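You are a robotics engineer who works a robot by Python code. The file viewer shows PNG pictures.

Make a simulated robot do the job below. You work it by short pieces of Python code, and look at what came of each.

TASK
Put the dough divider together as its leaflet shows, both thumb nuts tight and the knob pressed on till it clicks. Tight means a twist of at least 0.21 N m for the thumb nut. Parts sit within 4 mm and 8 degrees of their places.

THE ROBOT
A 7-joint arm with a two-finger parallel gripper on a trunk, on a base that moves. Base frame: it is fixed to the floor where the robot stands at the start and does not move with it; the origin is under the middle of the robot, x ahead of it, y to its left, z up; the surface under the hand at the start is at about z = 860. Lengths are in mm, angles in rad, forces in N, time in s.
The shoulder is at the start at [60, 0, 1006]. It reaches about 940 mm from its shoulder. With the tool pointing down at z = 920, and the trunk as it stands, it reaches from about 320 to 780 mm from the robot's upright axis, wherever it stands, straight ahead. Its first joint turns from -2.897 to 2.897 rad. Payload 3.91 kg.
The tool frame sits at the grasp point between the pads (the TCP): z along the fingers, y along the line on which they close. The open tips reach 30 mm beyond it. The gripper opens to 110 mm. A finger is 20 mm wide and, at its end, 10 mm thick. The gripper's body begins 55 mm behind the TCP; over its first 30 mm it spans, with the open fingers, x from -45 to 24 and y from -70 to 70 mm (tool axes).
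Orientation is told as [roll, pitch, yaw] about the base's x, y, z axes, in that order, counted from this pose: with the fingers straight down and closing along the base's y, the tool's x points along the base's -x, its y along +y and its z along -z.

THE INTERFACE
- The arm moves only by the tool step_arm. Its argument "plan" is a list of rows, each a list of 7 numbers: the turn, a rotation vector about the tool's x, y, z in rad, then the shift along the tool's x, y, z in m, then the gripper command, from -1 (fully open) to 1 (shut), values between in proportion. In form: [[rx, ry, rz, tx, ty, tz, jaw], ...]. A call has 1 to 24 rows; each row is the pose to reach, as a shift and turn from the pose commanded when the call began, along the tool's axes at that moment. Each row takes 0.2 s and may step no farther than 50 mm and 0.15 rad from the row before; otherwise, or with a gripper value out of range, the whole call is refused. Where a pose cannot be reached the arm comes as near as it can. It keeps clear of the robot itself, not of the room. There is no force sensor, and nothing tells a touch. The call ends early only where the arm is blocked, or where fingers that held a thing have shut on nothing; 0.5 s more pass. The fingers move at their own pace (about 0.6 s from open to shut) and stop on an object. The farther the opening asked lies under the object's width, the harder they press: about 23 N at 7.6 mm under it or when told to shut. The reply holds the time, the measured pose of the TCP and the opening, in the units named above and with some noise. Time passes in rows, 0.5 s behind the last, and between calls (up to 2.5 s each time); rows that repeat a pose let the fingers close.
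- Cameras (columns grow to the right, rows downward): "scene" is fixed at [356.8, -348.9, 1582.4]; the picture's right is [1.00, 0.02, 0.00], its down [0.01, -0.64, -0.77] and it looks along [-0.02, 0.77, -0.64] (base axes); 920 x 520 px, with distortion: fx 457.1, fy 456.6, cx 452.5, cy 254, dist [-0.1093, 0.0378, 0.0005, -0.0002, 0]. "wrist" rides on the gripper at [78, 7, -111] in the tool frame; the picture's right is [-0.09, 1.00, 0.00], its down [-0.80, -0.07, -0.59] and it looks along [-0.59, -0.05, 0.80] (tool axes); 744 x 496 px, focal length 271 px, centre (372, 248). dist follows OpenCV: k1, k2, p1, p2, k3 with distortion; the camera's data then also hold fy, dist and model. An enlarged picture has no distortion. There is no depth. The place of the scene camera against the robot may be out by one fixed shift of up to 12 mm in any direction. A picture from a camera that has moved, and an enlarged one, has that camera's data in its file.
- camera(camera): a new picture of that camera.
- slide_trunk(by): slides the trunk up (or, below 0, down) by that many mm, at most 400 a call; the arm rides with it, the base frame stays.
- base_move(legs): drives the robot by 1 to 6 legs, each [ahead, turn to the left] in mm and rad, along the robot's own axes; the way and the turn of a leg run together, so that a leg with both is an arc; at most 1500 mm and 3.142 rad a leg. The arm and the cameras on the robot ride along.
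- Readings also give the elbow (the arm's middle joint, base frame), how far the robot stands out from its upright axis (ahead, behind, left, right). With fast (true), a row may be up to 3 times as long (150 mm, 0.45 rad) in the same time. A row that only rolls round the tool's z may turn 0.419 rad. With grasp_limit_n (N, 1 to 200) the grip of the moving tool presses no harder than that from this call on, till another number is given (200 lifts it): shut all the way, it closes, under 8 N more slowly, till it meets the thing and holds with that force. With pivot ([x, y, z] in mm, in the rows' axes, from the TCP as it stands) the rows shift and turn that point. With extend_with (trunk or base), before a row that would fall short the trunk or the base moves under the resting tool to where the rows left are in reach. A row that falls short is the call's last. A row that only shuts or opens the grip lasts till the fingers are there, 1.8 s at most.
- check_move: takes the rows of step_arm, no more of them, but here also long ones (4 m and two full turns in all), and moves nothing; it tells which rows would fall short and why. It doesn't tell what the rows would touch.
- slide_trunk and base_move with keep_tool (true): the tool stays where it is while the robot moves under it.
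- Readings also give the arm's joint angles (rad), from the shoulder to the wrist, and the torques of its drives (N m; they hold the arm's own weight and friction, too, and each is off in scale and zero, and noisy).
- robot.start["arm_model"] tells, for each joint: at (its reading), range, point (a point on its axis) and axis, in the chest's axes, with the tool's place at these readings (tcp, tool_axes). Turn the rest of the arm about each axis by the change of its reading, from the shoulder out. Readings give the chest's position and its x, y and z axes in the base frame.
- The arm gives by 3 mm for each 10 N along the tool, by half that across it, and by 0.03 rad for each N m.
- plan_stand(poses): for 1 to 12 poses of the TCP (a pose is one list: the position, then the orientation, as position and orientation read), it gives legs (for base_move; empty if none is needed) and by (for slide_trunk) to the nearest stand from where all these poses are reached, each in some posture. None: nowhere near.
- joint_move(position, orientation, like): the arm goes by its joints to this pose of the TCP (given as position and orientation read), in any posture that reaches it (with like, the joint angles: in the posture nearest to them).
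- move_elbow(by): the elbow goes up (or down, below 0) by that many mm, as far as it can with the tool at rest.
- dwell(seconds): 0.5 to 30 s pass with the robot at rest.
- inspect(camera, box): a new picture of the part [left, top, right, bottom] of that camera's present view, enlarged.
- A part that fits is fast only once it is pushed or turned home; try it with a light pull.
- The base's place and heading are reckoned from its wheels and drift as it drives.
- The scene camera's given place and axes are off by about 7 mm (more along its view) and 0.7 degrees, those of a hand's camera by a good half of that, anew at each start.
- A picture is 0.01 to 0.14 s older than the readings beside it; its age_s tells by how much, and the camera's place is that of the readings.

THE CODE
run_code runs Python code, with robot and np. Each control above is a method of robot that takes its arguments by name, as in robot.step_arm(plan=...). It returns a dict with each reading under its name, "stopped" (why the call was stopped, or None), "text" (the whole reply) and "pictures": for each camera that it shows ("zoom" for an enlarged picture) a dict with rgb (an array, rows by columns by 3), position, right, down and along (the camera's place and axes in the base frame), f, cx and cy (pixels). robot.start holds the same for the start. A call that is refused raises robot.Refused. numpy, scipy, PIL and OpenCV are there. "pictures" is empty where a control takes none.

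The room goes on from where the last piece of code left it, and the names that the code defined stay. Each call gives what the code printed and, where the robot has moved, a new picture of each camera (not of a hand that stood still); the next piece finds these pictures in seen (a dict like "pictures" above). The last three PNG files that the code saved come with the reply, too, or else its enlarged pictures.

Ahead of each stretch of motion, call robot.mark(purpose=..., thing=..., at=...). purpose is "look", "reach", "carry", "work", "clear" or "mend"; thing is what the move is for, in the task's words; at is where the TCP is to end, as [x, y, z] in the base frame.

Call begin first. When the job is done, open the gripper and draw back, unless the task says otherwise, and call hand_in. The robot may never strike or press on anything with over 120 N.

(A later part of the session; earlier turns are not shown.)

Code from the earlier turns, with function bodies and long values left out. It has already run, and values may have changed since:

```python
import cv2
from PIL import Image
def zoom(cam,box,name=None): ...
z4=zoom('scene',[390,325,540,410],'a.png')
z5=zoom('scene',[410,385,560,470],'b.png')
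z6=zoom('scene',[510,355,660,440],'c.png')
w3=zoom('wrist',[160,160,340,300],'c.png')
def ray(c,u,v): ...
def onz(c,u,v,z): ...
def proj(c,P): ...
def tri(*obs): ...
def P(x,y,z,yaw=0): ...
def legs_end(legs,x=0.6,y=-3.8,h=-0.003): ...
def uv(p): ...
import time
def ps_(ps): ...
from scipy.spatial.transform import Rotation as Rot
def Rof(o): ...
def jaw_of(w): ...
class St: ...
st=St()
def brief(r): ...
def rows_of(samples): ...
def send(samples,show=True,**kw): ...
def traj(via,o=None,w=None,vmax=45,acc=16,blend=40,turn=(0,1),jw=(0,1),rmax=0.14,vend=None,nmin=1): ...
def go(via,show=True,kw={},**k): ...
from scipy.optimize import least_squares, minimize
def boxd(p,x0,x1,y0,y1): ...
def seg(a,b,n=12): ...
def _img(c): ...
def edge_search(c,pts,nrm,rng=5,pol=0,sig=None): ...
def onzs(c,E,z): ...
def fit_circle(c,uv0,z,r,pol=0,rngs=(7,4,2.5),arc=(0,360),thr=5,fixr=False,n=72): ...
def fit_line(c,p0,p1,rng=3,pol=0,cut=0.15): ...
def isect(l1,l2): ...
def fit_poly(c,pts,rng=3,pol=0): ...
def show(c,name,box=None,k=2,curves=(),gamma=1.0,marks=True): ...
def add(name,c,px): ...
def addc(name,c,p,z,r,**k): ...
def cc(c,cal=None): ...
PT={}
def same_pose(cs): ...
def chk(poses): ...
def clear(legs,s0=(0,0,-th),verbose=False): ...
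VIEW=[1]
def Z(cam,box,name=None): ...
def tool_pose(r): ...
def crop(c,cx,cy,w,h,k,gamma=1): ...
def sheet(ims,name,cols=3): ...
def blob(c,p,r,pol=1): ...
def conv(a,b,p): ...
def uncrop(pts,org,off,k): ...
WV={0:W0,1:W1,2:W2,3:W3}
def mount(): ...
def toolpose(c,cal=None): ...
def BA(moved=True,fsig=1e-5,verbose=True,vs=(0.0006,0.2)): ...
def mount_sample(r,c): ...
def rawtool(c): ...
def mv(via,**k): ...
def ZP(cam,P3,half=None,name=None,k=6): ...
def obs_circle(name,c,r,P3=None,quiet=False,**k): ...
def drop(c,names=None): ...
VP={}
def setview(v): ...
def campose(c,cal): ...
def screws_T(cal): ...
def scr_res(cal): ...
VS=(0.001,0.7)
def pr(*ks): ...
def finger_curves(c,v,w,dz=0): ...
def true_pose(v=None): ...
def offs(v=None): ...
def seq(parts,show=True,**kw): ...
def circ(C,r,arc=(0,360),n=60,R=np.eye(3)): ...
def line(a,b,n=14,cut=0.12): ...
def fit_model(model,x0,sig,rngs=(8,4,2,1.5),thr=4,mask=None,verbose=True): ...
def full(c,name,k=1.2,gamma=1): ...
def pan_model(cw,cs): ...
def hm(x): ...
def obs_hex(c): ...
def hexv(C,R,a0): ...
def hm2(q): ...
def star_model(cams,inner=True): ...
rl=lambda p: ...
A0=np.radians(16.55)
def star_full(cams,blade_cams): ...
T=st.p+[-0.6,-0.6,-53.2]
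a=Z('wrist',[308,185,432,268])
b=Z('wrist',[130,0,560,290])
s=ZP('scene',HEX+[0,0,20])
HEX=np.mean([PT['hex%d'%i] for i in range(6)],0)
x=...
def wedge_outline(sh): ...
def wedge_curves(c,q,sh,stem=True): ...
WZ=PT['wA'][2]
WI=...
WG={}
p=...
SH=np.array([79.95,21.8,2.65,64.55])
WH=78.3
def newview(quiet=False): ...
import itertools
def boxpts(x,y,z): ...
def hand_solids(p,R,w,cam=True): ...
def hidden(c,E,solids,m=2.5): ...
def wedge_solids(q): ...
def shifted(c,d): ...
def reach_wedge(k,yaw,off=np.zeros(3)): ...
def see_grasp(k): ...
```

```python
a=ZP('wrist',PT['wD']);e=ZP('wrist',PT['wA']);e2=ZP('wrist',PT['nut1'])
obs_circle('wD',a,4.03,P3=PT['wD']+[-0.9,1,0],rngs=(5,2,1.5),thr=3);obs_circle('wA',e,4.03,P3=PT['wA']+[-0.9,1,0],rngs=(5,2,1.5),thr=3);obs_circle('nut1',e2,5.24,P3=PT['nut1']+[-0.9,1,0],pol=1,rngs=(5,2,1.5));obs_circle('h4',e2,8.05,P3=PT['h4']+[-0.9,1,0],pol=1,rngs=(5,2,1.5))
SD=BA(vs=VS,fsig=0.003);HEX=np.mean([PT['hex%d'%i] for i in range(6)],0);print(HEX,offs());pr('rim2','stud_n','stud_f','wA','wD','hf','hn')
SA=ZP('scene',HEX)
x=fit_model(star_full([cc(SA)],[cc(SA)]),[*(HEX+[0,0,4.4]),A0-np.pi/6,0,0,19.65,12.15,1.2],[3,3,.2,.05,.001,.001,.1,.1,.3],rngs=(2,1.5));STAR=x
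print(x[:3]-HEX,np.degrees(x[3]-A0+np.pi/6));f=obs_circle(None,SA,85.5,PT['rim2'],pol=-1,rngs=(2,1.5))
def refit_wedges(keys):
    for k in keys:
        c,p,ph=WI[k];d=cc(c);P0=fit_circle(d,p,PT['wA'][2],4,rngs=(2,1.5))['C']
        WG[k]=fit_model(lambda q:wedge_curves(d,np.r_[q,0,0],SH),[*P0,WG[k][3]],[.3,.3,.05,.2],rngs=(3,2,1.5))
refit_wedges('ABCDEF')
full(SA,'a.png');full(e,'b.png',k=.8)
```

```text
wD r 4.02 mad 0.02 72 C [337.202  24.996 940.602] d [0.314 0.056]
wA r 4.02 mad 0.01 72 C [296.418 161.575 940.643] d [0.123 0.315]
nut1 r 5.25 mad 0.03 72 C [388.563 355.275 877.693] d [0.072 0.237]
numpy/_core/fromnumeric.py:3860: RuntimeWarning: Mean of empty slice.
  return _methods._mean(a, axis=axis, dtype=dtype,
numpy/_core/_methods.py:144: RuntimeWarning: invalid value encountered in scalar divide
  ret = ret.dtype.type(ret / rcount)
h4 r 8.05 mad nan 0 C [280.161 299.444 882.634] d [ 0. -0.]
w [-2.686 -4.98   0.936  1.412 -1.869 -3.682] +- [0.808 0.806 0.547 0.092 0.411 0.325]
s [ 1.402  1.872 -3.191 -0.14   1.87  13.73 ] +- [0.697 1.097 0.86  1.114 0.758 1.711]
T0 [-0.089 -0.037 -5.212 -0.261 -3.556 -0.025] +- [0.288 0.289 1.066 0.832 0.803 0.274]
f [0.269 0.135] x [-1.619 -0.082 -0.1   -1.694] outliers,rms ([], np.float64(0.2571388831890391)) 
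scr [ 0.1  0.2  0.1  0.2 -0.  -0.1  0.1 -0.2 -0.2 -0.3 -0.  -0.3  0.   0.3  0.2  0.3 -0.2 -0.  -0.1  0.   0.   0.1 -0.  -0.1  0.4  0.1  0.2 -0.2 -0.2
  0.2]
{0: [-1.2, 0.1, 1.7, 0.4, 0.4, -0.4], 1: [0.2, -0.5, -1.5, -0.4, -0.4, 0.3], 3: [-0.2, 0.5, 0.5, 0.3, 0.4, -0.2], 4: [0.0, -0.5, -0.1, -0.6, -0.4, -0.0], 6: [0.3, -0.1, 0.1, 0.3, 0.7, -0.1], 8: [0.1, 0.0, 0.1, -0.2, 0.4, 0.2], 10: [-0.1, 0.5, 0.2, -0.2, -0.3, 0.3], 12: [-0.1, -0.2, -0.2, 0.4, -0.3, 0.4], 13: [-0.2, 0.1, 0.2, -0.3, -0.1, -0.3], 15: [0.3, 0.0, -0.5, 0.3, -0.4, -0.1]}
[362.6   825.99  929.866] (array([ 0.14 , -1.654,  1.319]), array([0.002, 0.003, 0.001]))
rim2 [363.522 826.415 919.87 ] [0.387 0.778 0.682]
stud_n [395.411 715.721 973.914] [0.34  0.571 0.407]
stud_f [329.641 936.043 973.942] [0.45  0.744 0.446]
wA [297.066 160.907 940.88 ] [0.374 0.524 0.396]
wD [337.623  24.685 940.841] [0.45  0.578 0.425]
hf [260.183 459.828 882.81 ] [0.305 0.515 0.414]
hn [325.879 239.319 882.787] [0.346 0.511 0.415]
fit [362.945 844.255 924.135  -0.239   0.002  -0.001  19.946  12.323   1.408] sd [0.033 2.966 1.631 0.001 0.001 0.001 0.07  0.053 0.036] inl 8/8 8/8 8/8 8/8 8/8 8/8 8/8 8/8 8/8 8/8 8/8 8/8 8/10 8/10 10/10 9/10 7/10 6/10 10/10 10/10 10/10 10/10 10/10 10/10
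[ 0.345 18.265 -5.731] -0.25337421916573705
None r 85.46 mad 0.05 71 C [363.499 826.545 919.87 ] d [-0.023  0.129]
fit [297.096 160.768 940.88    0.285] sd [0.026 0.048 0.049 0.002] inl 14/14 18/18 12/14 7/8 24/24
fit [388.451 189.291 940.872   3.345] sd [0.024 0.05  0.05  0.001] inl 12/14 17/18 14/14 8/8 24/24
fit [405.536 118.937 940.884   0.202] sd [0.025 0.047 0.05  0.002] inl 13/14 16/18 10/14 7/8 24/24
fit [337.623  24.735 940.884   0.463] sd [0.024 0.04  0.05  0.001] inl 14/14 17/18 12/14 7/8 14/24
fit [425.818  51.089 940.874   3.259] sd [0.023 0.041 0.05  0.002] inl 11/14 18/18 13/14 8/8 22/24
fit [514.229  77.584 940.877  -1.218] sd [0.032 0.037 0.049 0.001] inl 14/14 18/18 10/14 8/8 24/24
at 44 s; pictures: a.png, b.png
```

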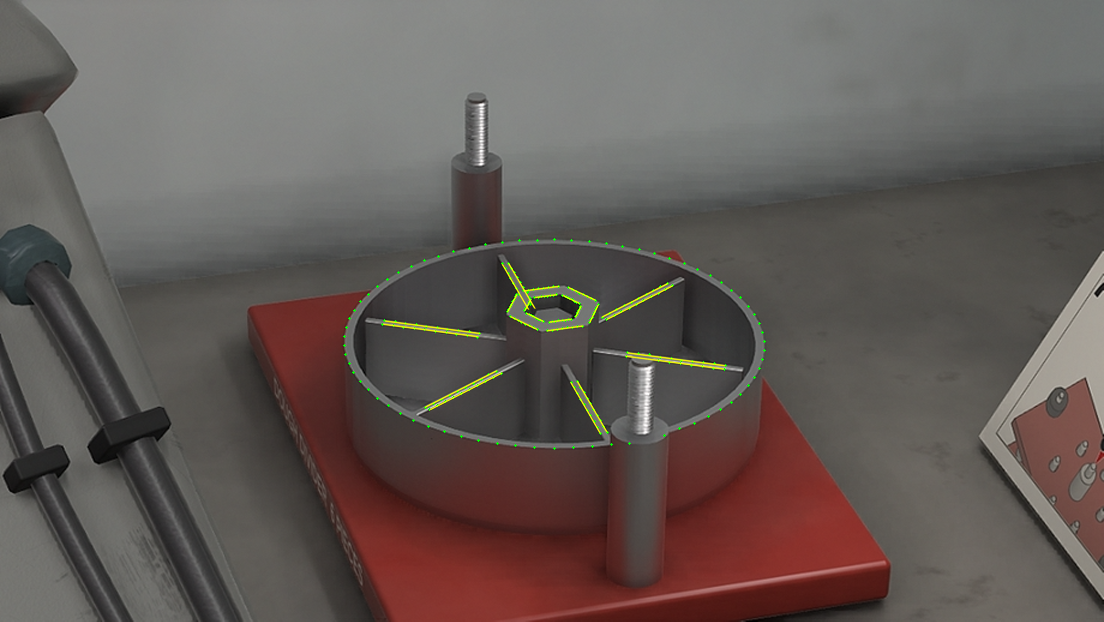

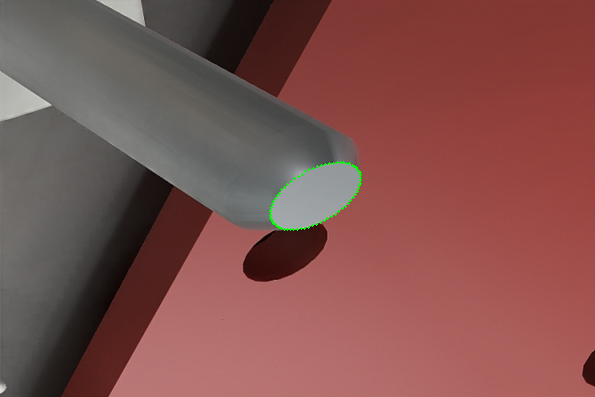

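```python
drop(e2,['h4'])
def fit_model(model,x0,sig,rngs=(8,4,2,1.5),thr=4,mask=None,verbose=True,extra=None):
    x0=np.array(x0,float);x=x0.copy();sig=np.array(sig,float)
    for rng in rngs:
        D=[]
        for it in model(x):
            c,Cv,pol=it[:3]
            p=proj(c,Cv);t=np.gradient(p,axis=0);nr=np.stack([-t[:,1],t[:,0]],1);nr/=np.linalg.norm(nr,axis=1)[:,None]
            ppm=c['f']/((Cv.mean(0)-c['position'])@c['along'])
            E,s=edge_search(c,p,nr,max(1.5,rng*max(1,ppm/3)**(0.9 if rng>2 else 0.4)),pol);ok=s>thr
            if mask is not None: ok&=mask(c,E,nr,Cv)
            if len(it)>3: ok&=~hidden(c,p,it[3](x))
            D.append((E,nr,ok,np.hypot(0.3,0.06*ppm)))
        k=max(1.2,rng*0.8)
        def res(x):
            e=np.concatenate([((proj(it[0],it[1])-E)*nr).sum(1)[ok]/sg for it,(E,nr,ok,sg) in zip(model(x),D)])
            return np.r_[np.sign(e)*k*np.sqrt(np.log1p((e/k)**2)),(x-x0)/sig,extra(x) if extra else []]
        o=least_squares(res,x,x_scale=sig,max_nfev=25);x=o.x
    for it in model(x): it[0]['raw']['_marks']=[];it[0]['raw']['_curves']=[]
    info=[]
    for it,(E,nr,ok,sg) in zip(model(x),D):
        c,Cv=it[:2];c['raw']['_marks'].append(E[ok]);c['raw']['_curves'].append(proj(c,Cv));e=((proj(c,Cv)-E)*nr).sum(1)[ok]/sg
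        if ok.sum(): info.append('%d/%d'%((abs(e)<2).sum(),ok.sum()))
    sd=np.sqrt(np.diag(np.linalg.pinv(o.jac.T@o.jac)))
    if verbose: print('fit',x,'sd',sd,'inl',' '.join(info))
    return x
SD=BA(vs=VS,fsig=0.003,verbose=False);HEX=np.mean([PT['hex%d'%i] for i in range(6)],0)
STAR=np.r_[HEX+[0.2,0.05,4.4],A0-np.pi/6-np.radians(.26),0,0,19.6,12.14,1.22];RIM=PT['rim2'].copy();FLOOR=RIM[2]-36.06
print(HEX,RIM,FLOOR)
def sector(j):
    a=STAR[3]+np.pi/6+j*np.pi/3;d=np.array([np.cos(a),np.sin(a)])
    return STAR[:2]+d*(52+0.4*((RIM-STAR[:3])[:2]@d)),a
OFFB=np.array([-0.2,-0.6,-0.4]);OFFO=np.array([-0.002,0.003,0.0])
def carry_wedge(k,j,d,over=None):
    r=seq([dict(via=[st.p+[d[0],d[1],d[2]+4]],w=20),dict(w=0)],show=False);print('width',r['width'])
    if r['stopped'] or not 8.5<r['width']<15: return r
    c,a=sector(j);dy=(a-WG[k][3]+np.pi)%(2*np.pi)-np.pi
    T=np.r_[c,942+WH+4]-OFFB
    robot.mark(purpose='carry',thing='wedge plunger of the dough divider',at=rl([*c,FLOOR+WH+4]))
    e=(T-st.p)[:2];L=np.linalg.norm(e);e/=L
    back=max(0,(T[1]-790)/e[1]) if over is None else over
    via=[st.p+[0,0,100],[*(st.p[:2]+120*e),1068],[*(T[:2]-back*e),1068],T]
    return mv(via,o=np.array([0,0,st.o[2]+dy])-OFFO,blend=[22,60,40 if back else 22],vend=11,turn=(.2,.85),vmax=47)
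d=see_grasp('D')
r=carry_wedge('D',1,d)
```

```text
[362.6   825.989 929.898] [363.523 826.387 919.921] 883.8606053003098
view 15 read-cmd [-0.113 -1.275  1.43 ] [0.001 0.003 0.002]
fit [337.554  24.637 940.903   0.467  -0.002   0.   ] sd [0.071 0.029 0.11  0.001 0.001 0.001] inl 10/10 7/7 14/14 8/8 22/24
stem top - tcp [-0.446  2.322 -5.054] yaw diff 0.004337009327205987
width 10.9
stopped None t 49.8 pos [375.9, 877.0, 1024.5] ori [-0.002, -0.004, 1.156] w 10.8 
  q [-0.695, 0.934, 0.169, 0.67, -0.138, 1.538, -0.059] tau [1.11, -25.76, 1.14, -6.33, 0.03, -0.07, 0.03] chest [-20.1, 271.5, 1006.4]
at 50 s; pictures: scene, wrist, a.png
```

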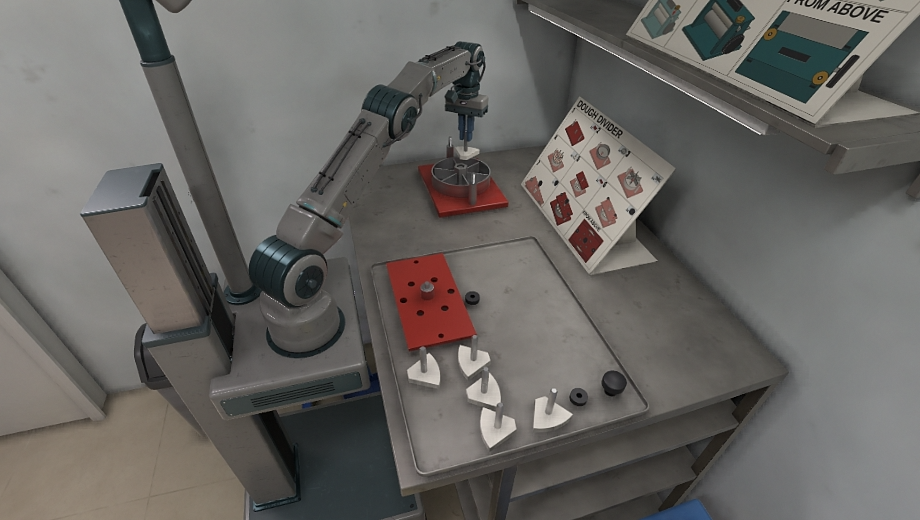

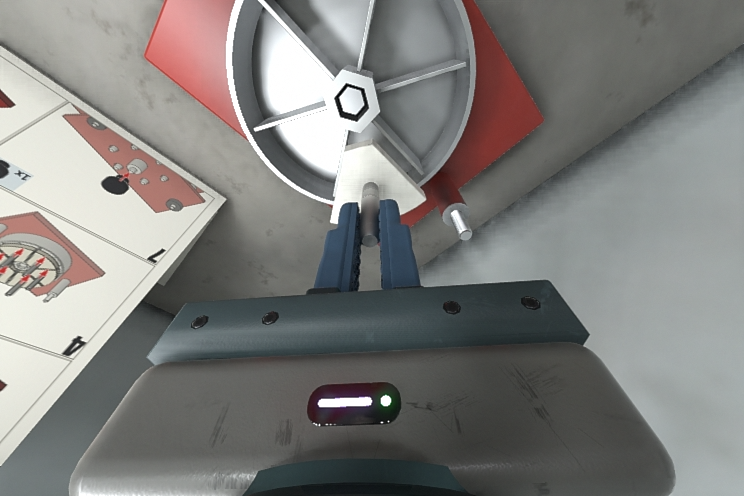

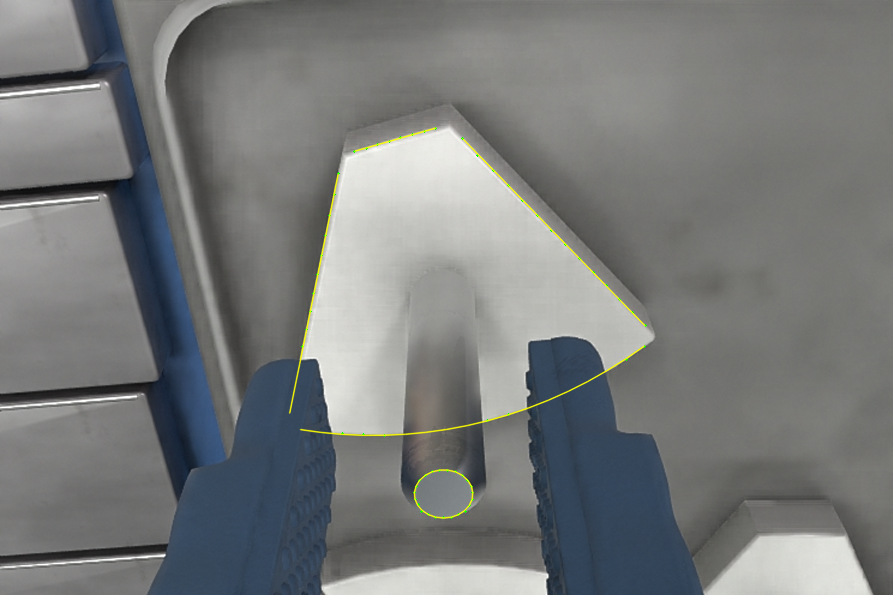

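```python
PLACED={}
def assembly_curves(c):
    out=[(c,circ(RIM,85.5,n=72),-1)]+[(c_,C_,pl) for c_,C_,pl in star_full([c],[c])(STAR)]
    out+=[(c,circ(PT[k],4.0,n=20),0) for k in ('stud_n','stud_f')]
    return out
def see_hover(j,pics=True,q_in=None):
    W=newview();p,R=toolpose(W);c,a=sector(j)
    E=proj(cc(W),np.vstack([circ(RIM,88),p]));x0,y0=np.maximum(E.min(0)-5,0);x1,y1=np.minimum(E.max(0)+5,[744,295])
    b=Z('wrist',[x0,y0,x1,y1]);e=Z('wrist',[290,110,460,265]);s=ZP('scene',HEX+[0,0,25])
    cb,ce,cs=cc(b),cc(e),cc(s);w=11
    q0=np.r_[p-[0,0,4],a,0,0] if q_in is None else q_in
    fixed=[wedge_solids(q)[1] for q in PLACED.values()]+[np.vstack([circ(PT['stud_n'],5.2,n=12),circ(PT['sh_n'],5.2,n=12)])]
    hand=lambda x,cam:hand_solids(p+x[6:9],R,w,cam)
    def m(x):
        q=x[:6];out=[it+(lambda x:hand(x,False)+wedge_solids(x)+fixed[:-1],) for it in assembly_curves(shifted(cb,x[6:]))]
        wc=wedge_curves(shifted(ce,x[6:]),q,SH)
        out+=[it+(lambda x:hand(x,False)+wedge_solids(x)[1:],) for it in wc[:4]]+[wc[4]]
        out+=[it+(lambda x:hand(x,True)+wedge_solids(x)[1:]+fixed,) for it in wedge_curves(cs,q,SH,False)]
        return out
    x=fit_model(m,np.r_[q0,0,0,0,0],[2,2,1,.05,.03,.03,1,1,1,.001],rngs=(6,3,2,1.5),thr=3)
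    Rw=Rot.from_rotvec([x[4],x[5],0]).as_matrix();bot=x[:3]-WH*Rw[:,2]
    err=np.r_[bot[:2]-c,bot[2]-FLOOR,x[3]-a,x[4:6]]
    print('bottom-target',err[:3],'yaw deg',round(np.degrees(err[3]),2),'tilt',err[4:],'| top-tcp',x[:3]-p-x[6:9],'tcp-cmd',p+x[6:9]-st.p)
    if pics: full(b,'a.png');full(e,'b.png',k=1);full(s,'c.png')
    return err,x
t=time.time();err,x=see_hover(1);print(time.time()-t)
```

```text
view 17 read-cmd [ 0.801 -0.372  0.007] [-0.004 -0.002 -0.001]
fit [ 376.339  876.937 1021.293    1.331    0.006   -0.011   -0.061   -0.39    -0.173   -0.001] sd [0.038 0.051 0.05  0.001 0.001 0.001 0.016 0.016 0.053 0.   ] inl 39/40 7/8 8/8 8/8 8/8 8/8 8/8 8/8 8/8 8/8 8/8 8/8 8/8 10/10 3/10 0/2 1/1 10/10 4/10 10/10 10/10 5/5 5/5 5/10 8/10 14/20 5/14 5/6 14/14 8/8 22/24 11/14 15/15 14/14 7/8
bottom-target [ 2.001  0.682 59.138] yaw deg -0.05 tilt [ 0.006 -0.011] | top-tcp [ 0.226  0.344 -3.241] tcp-cmd [ 0.741 -0.762 -0.166]
5.329928874969482
at 50 s; pictures: a.png, b.png, c.png
```

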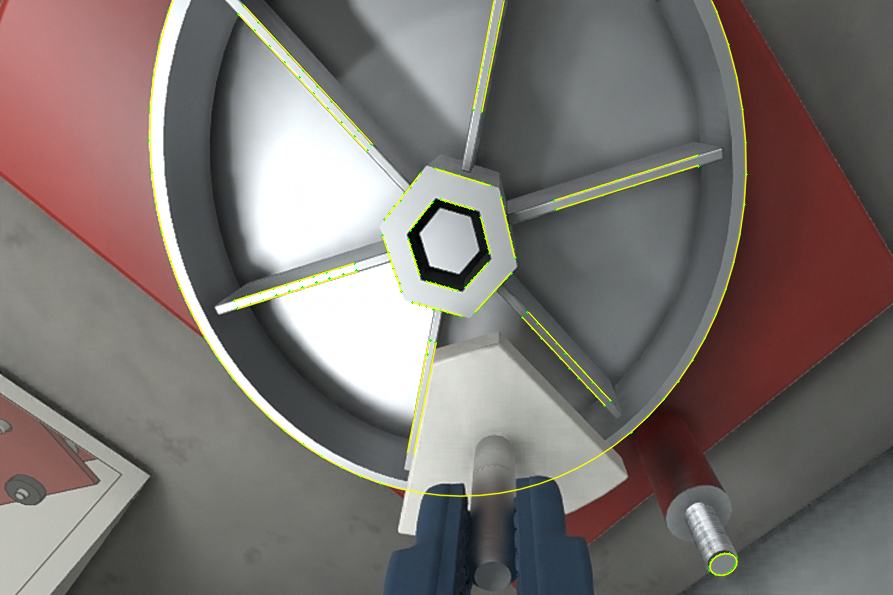

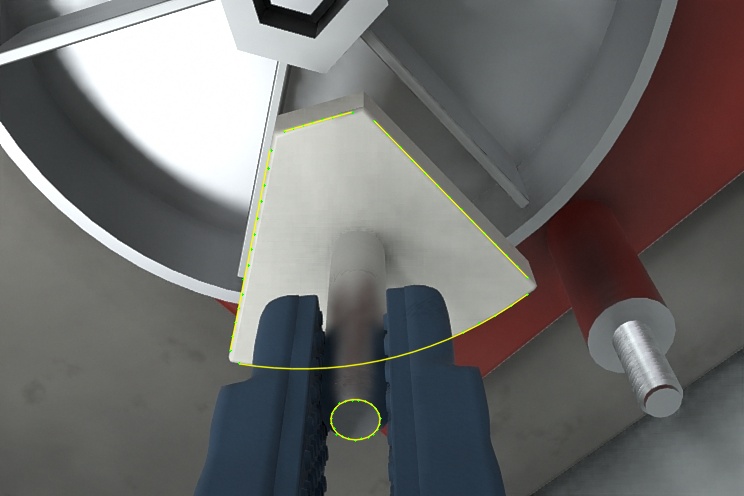

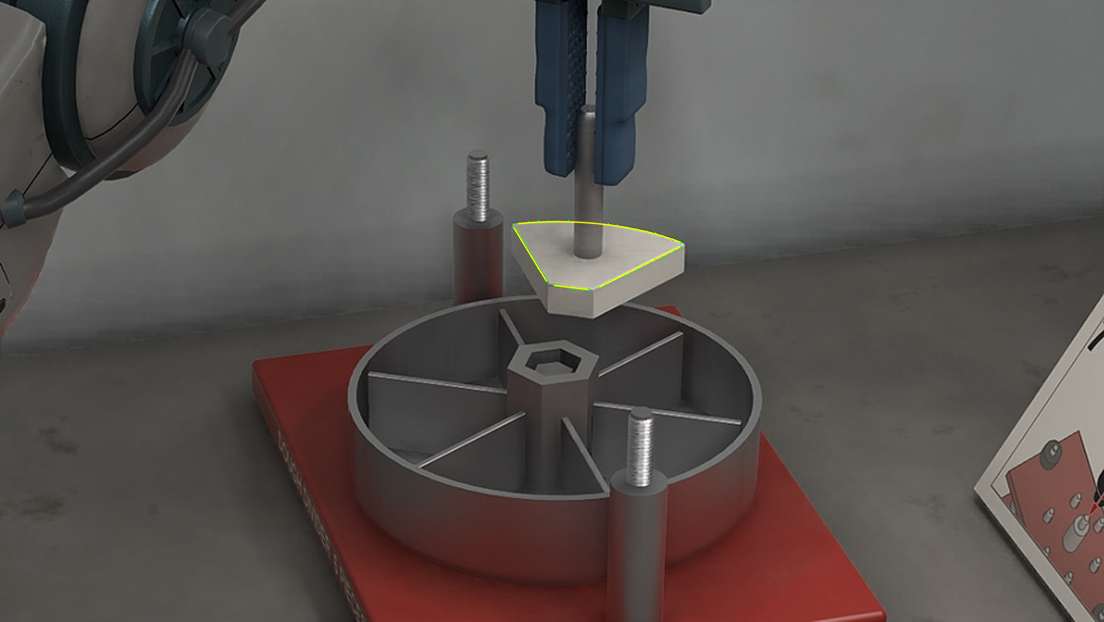

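```python
def lower_wedge(err,zb,gain=1.0,kt=0.7):
    do=np.array([-kt*err[4],-kt*err[5],-err[3]]);sh=np.array([-82*do[1],82*do[0]])
    T=st.p+[*(-gain*err[:2]-sh),zb-err[2]]
    return seq([dict(via=[[T[0],T[1],st.p[2]-1.5],T],o=st.o+do,acc=4,vmax=12,blend=1,turn=(0,.2))])
r=lower_wedge(err,39.5)
err,x=see_hover(1)
```

```text
stopped None t 51.0 pos [373.9, 877.6, 1003.2] ori [-0.006, 0.0, 1.155] w 10.8 
  q [-0.696, 0.934, 0.168, 0.73, -0.14, 1.489, -0.051] tau [0.52, -25.07, 1.2, -6.86, -0.04, -0.01, 0.13] chest [-20.1, 271.6, 1006.4]
view 18 read-cmd [ 0.357 -0.083 -1.151] [-0.003 -0.003 -0.002]
fit [ 374.405  876.724 1001.442    1.331   -0.002   -0.011   -0.119   -0.582    0.745    0.   ] sd [0.036 0.047 0.046 0.001 0.001 0.001 0.017 0.015 0.049 0.   ] inl 41/41 7/7 8/8 7/7 8/8 8/8 8/8 8/8 8/8 7/7 8/8 8/8 8/8 10/10 4/10 4/10 9/10 1/9 10/10 10/10 4/5 5/5 4/10 4/10 13/14 5/6 14/14 8/8 24/24 10/14 15/15 14/14 8/8
bottom-target [ 0.088 -0.175 39.286] yaw deg -0.02 tilt [-0.002 -0.011] | top-tcp [ 0.184  0.348 -3.213] tcp-cmd [ 0.238 -0.665 -0.407]
at 51 s; pictures: scene, wrist, a.png, b.png, c.png
```

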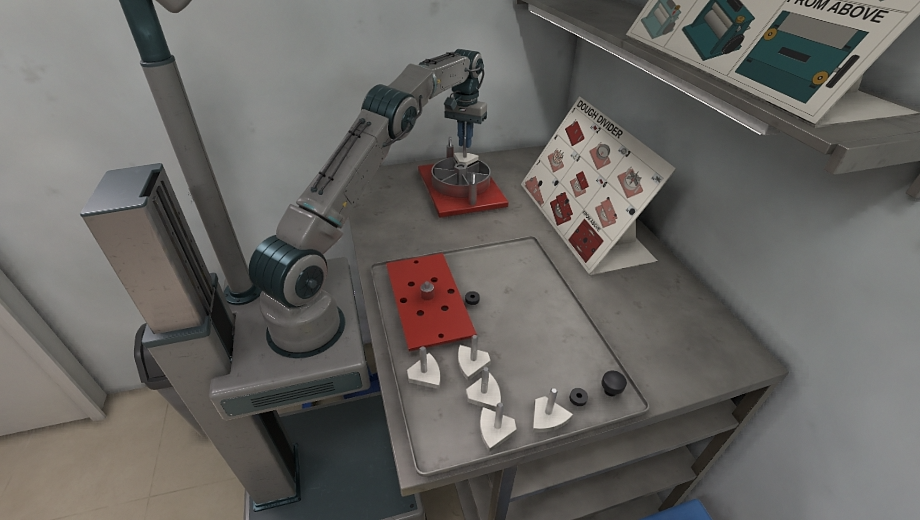

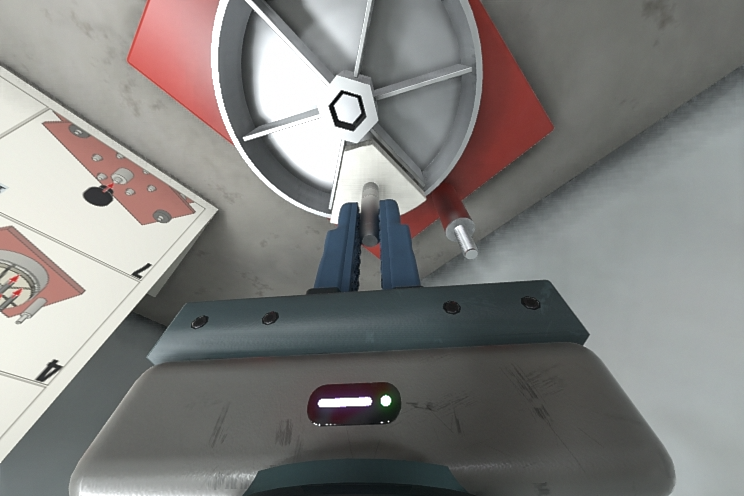

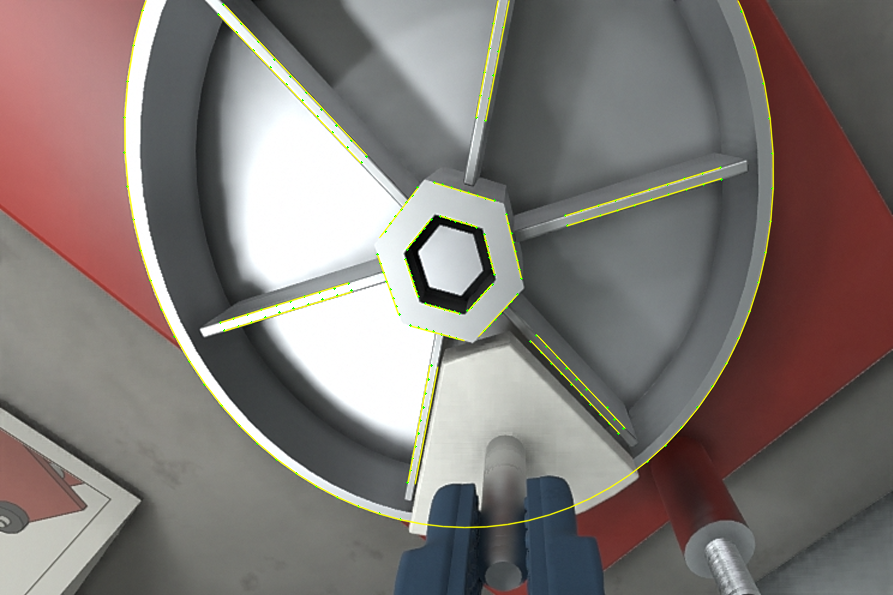

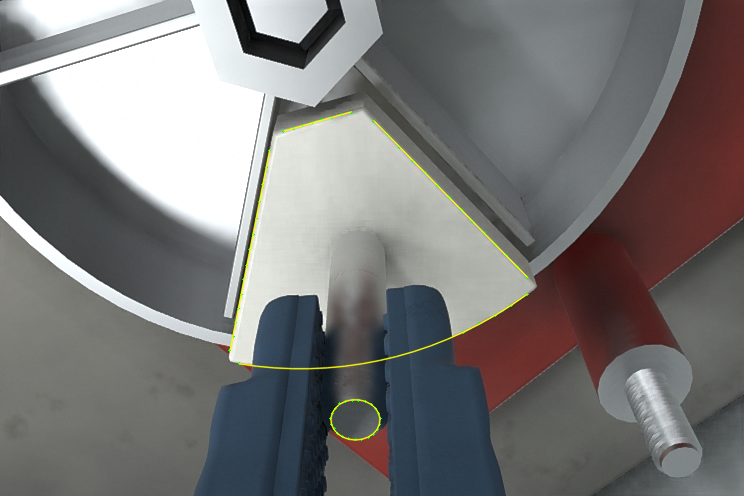

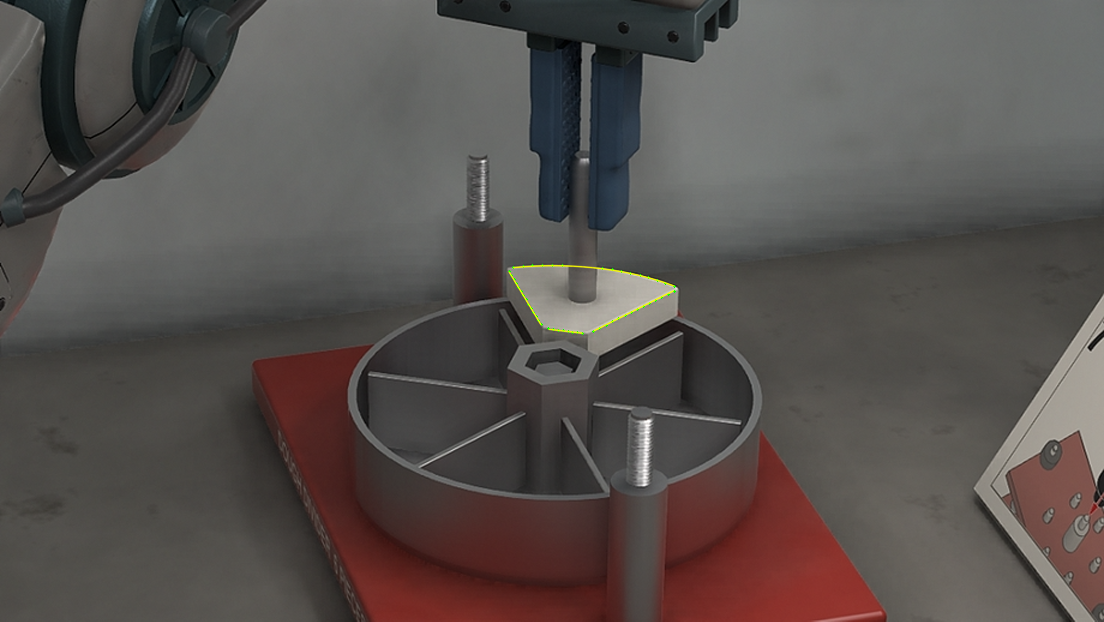

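```python
r=lower_wedge(err,-0.3,kt=0)
err,x=see_hover(1)
```

```text
stopped None t 52.5 pos [373.5, 877.4, 966.1] ori [-0.006, 0.0, 1.155] w 10.8 
  q [-0.691, 0.941, 0.166, 0.829, -0.141, 1.382, -0.044] tau [1.44, -25.54, 1.31, -6.64, 0.05, -0.05, 0.05] chest [-20.2, 271.5, 1006.4]
view 19 read-cmd [ 0.018 -0.047  0.686] [-0.003 -0.004 -0.002]
fit [374.436 878.211 960.768   1.336   0.014  -0.016  -0.307  -0.351  -0.461  -0.001] sd [0.046 0.063 0.088 0.001 0.001 0.001 0.019 0.014 0.048 0.   ] inl 32/40 6/6 7/7 1/1 5/5 8/8 8/8 8/8 8/8 7/8 8/8 8/8 8/8 7/10 5/10 4/9 9/9 1/1 10/10 10/10 0/5 4/4 0/8 9/9 13/13 14/14 22/24 0/3 5/10 3/7 0/2
bottom-target [ 0.528  2.521 -1.375] yaw deg 0.23 tilt [ 0.014 -0.016] | top-tcp [ 0.83   1.393 -4.932] tcp-cmd [-0.289 -0.398  0.225]
at 52 s; pictures: scene, wrist, a.png, b.png, c.png
```

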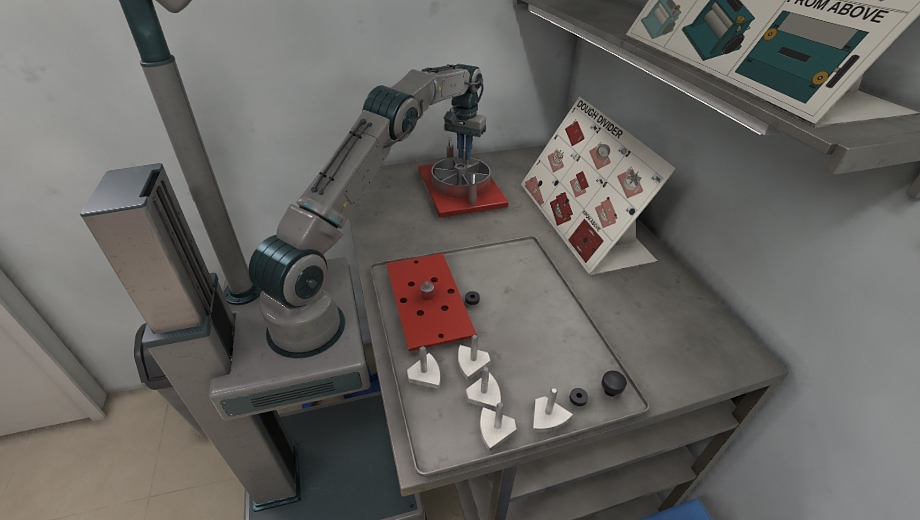

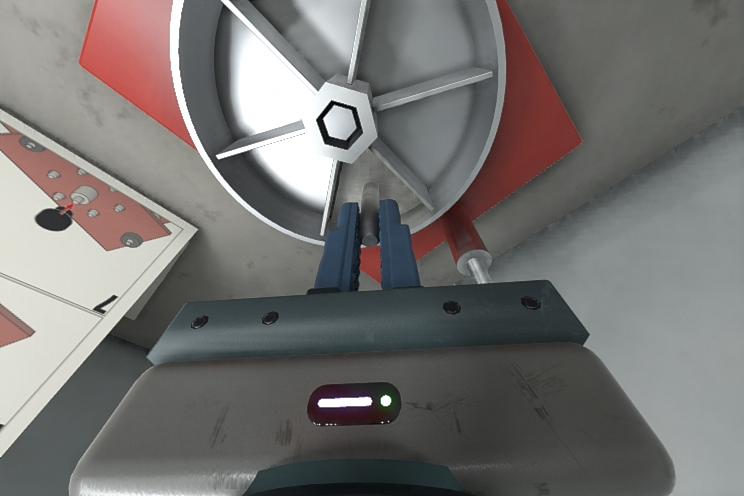

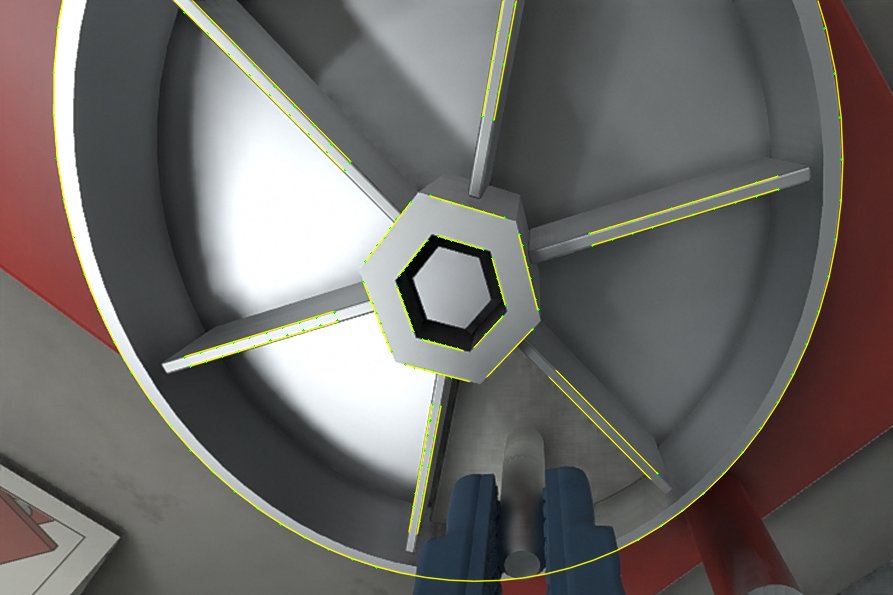

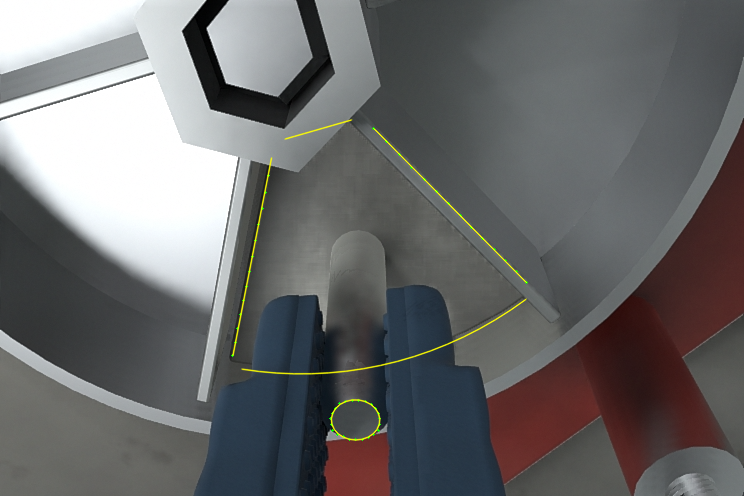

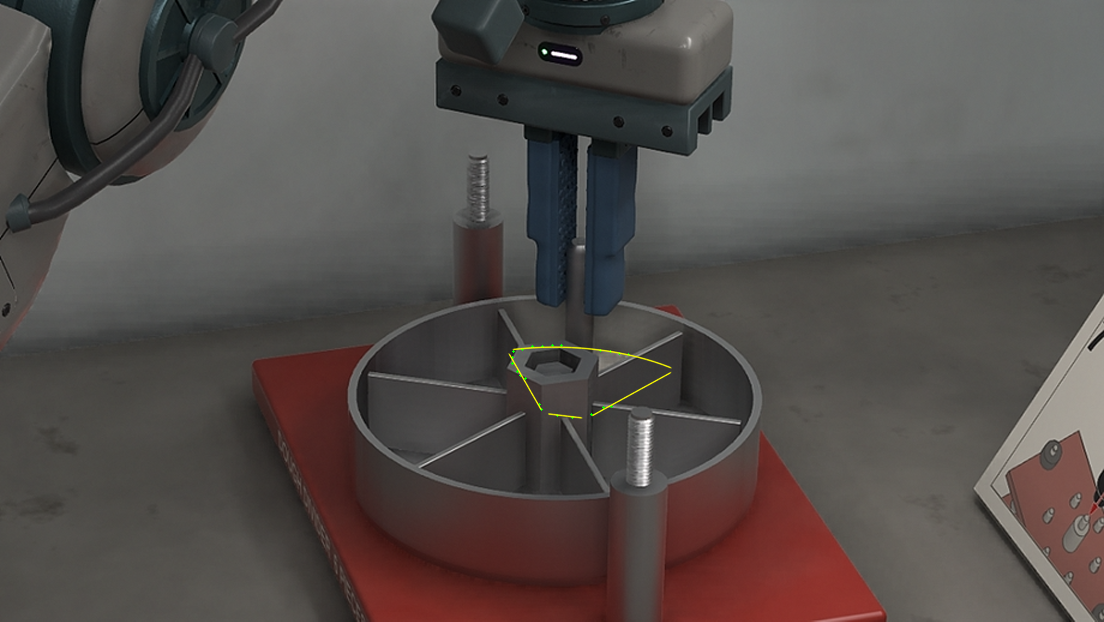

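```python
def release_wedge(j):
    c,a=sector(j);PLACED[j]=np.r_[c,FLOOR+WH,a,0,0]
    robot.mark(purpose='clear',thing='wedge plunger of the dough divider',at=rl(st.p+[0,0,40]))
    return seq([dict(w=25),dict(via=[st.p+[0,0,40]],acc=12)],show=False)
def see_stems(name='c.png'):
    s=ZP('scene',HEX+[0,0,10])
    for j,q in PLACED.items():
        f=obs_circle(None,s,4.03,q[:3],rngs=(2,1.5),fixr=True,thr=2,quiet=True);a=A0+j*np.pi/3;print('stem',j,f['C'][:2]-HEX[:2]-52*np.array([np.cos(a),np.sin(a)]),round(f['mad'],2),f['n'])
    Image.fromarray(crop(s,460,250,440,300,2.5,.8)).save(name)
release_wedge(1)
r=reach_wedge('E',np.radians(60),off=np.array([0.1,-1.4,0.8]))
d=see_grasp('E');see_stems()
```

```text
stopped None t 59.1 pos [425.2, 50.0, 944.6] ori [0.002, 0.001, 1.049] w 28.1 
  q [0.574, 0.365, -0.328, 1.934, 0.15, 0.869, -1.731] tau [0.54, -15.42, -1.15, -5.23, -0.1, 0.02, 0.13] chest [-20.3, 271.2, 1006.4]
view 21 read-cmd [-0.347 -2.889  0.973] [0.002 0.001 0.003]
fit [425.734  50.055 941.584   3.259  -0.001  -0.002] sd [0.045 0.06  0.106 0.001 0.001 0.001] inl 5/5 18/18 13/13 1/1 24/24
stem top - tcp [ 0.364  0.455 -3.464] yaw diff 0.00011025797681085692
stem 1 [-0.495  0.668] 0.16 72
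at 59 s; pictures: scene, wrist, a.png, c.png
```

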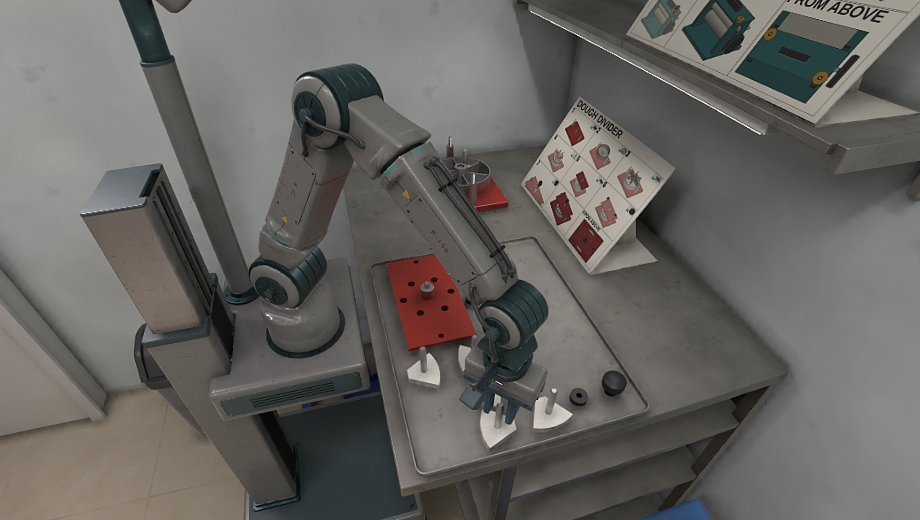

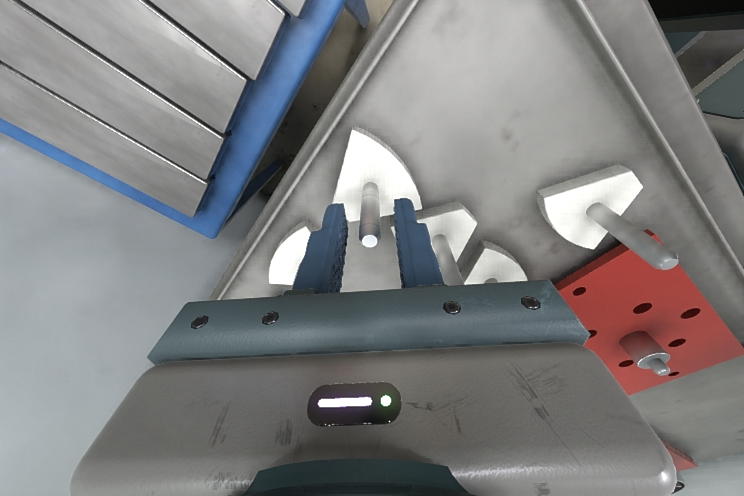

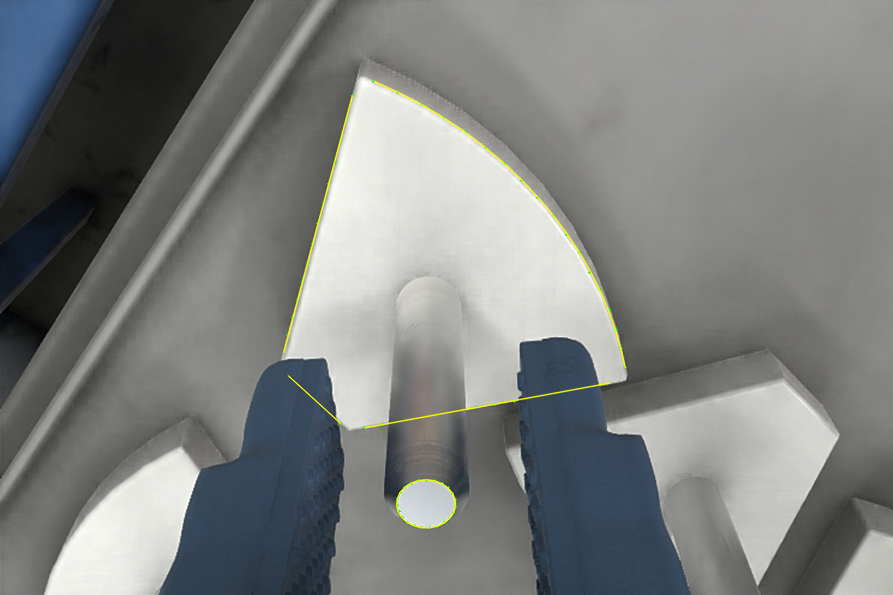

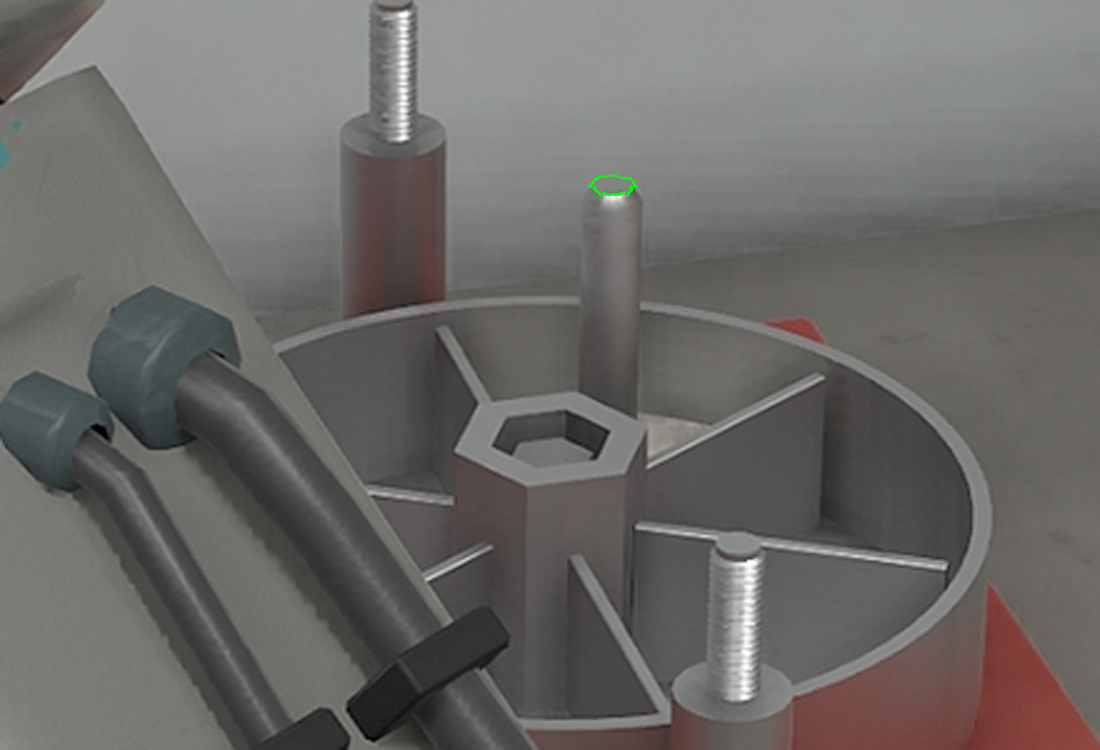

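```python
OFFB=np.array([0.6,-0.3,-0.2]);OFFO=np.array([-0.003,-0.001,0.0])
r=carry_wedge('E',2,d)
err,x=see_hover(2)
```

```text
width 11.0
stopped None t 65.1 pos [324.0, 862.6, 1025.1] ori [0.0, -0.004, 0.168] w 11.0 
  q [-0.679, 0.777, 0.269, 0.986, -0.192, 1.398, 1.037] tau [0.47, -22.66, 2.06, -7.21, 0.04, 0.05, 0.04] chest [-20.3, 271.4, 1006.4]
view 23 read-cmd [ 0.156 -0.499  0.231] [-0.002 -0.005  0.   ]
fit [ 324.158  861.304 1019.347    2.373   -0.005   -0.008   -0.236   -0.241   -1.296   -0.001] sd [0.052 0.034 0.043 0.001 0.001 0.001 0.026 0.048 0.044 0.   ] inl 55/55 0/4 0/5 8/8 8/8 1/1 0/8 1/1 0/2 2/2 10/10 10/10 4/10 10/10 7/10 4/7 4/4 17/18 13/13 0/2 23/24 14/14 4/14 14/14 8/8
bottom-target [-0.472 -0.977 57.19 ] yaw deg -0.3 tilt [-0.005 -0.008] | top-tcp [-0.455 -0.149 -4.088] tcp-cmd [-0.08  -0.74  -1.065]
at 65 s; pictures: scene, wrist, a.png, b.png, c.png
```

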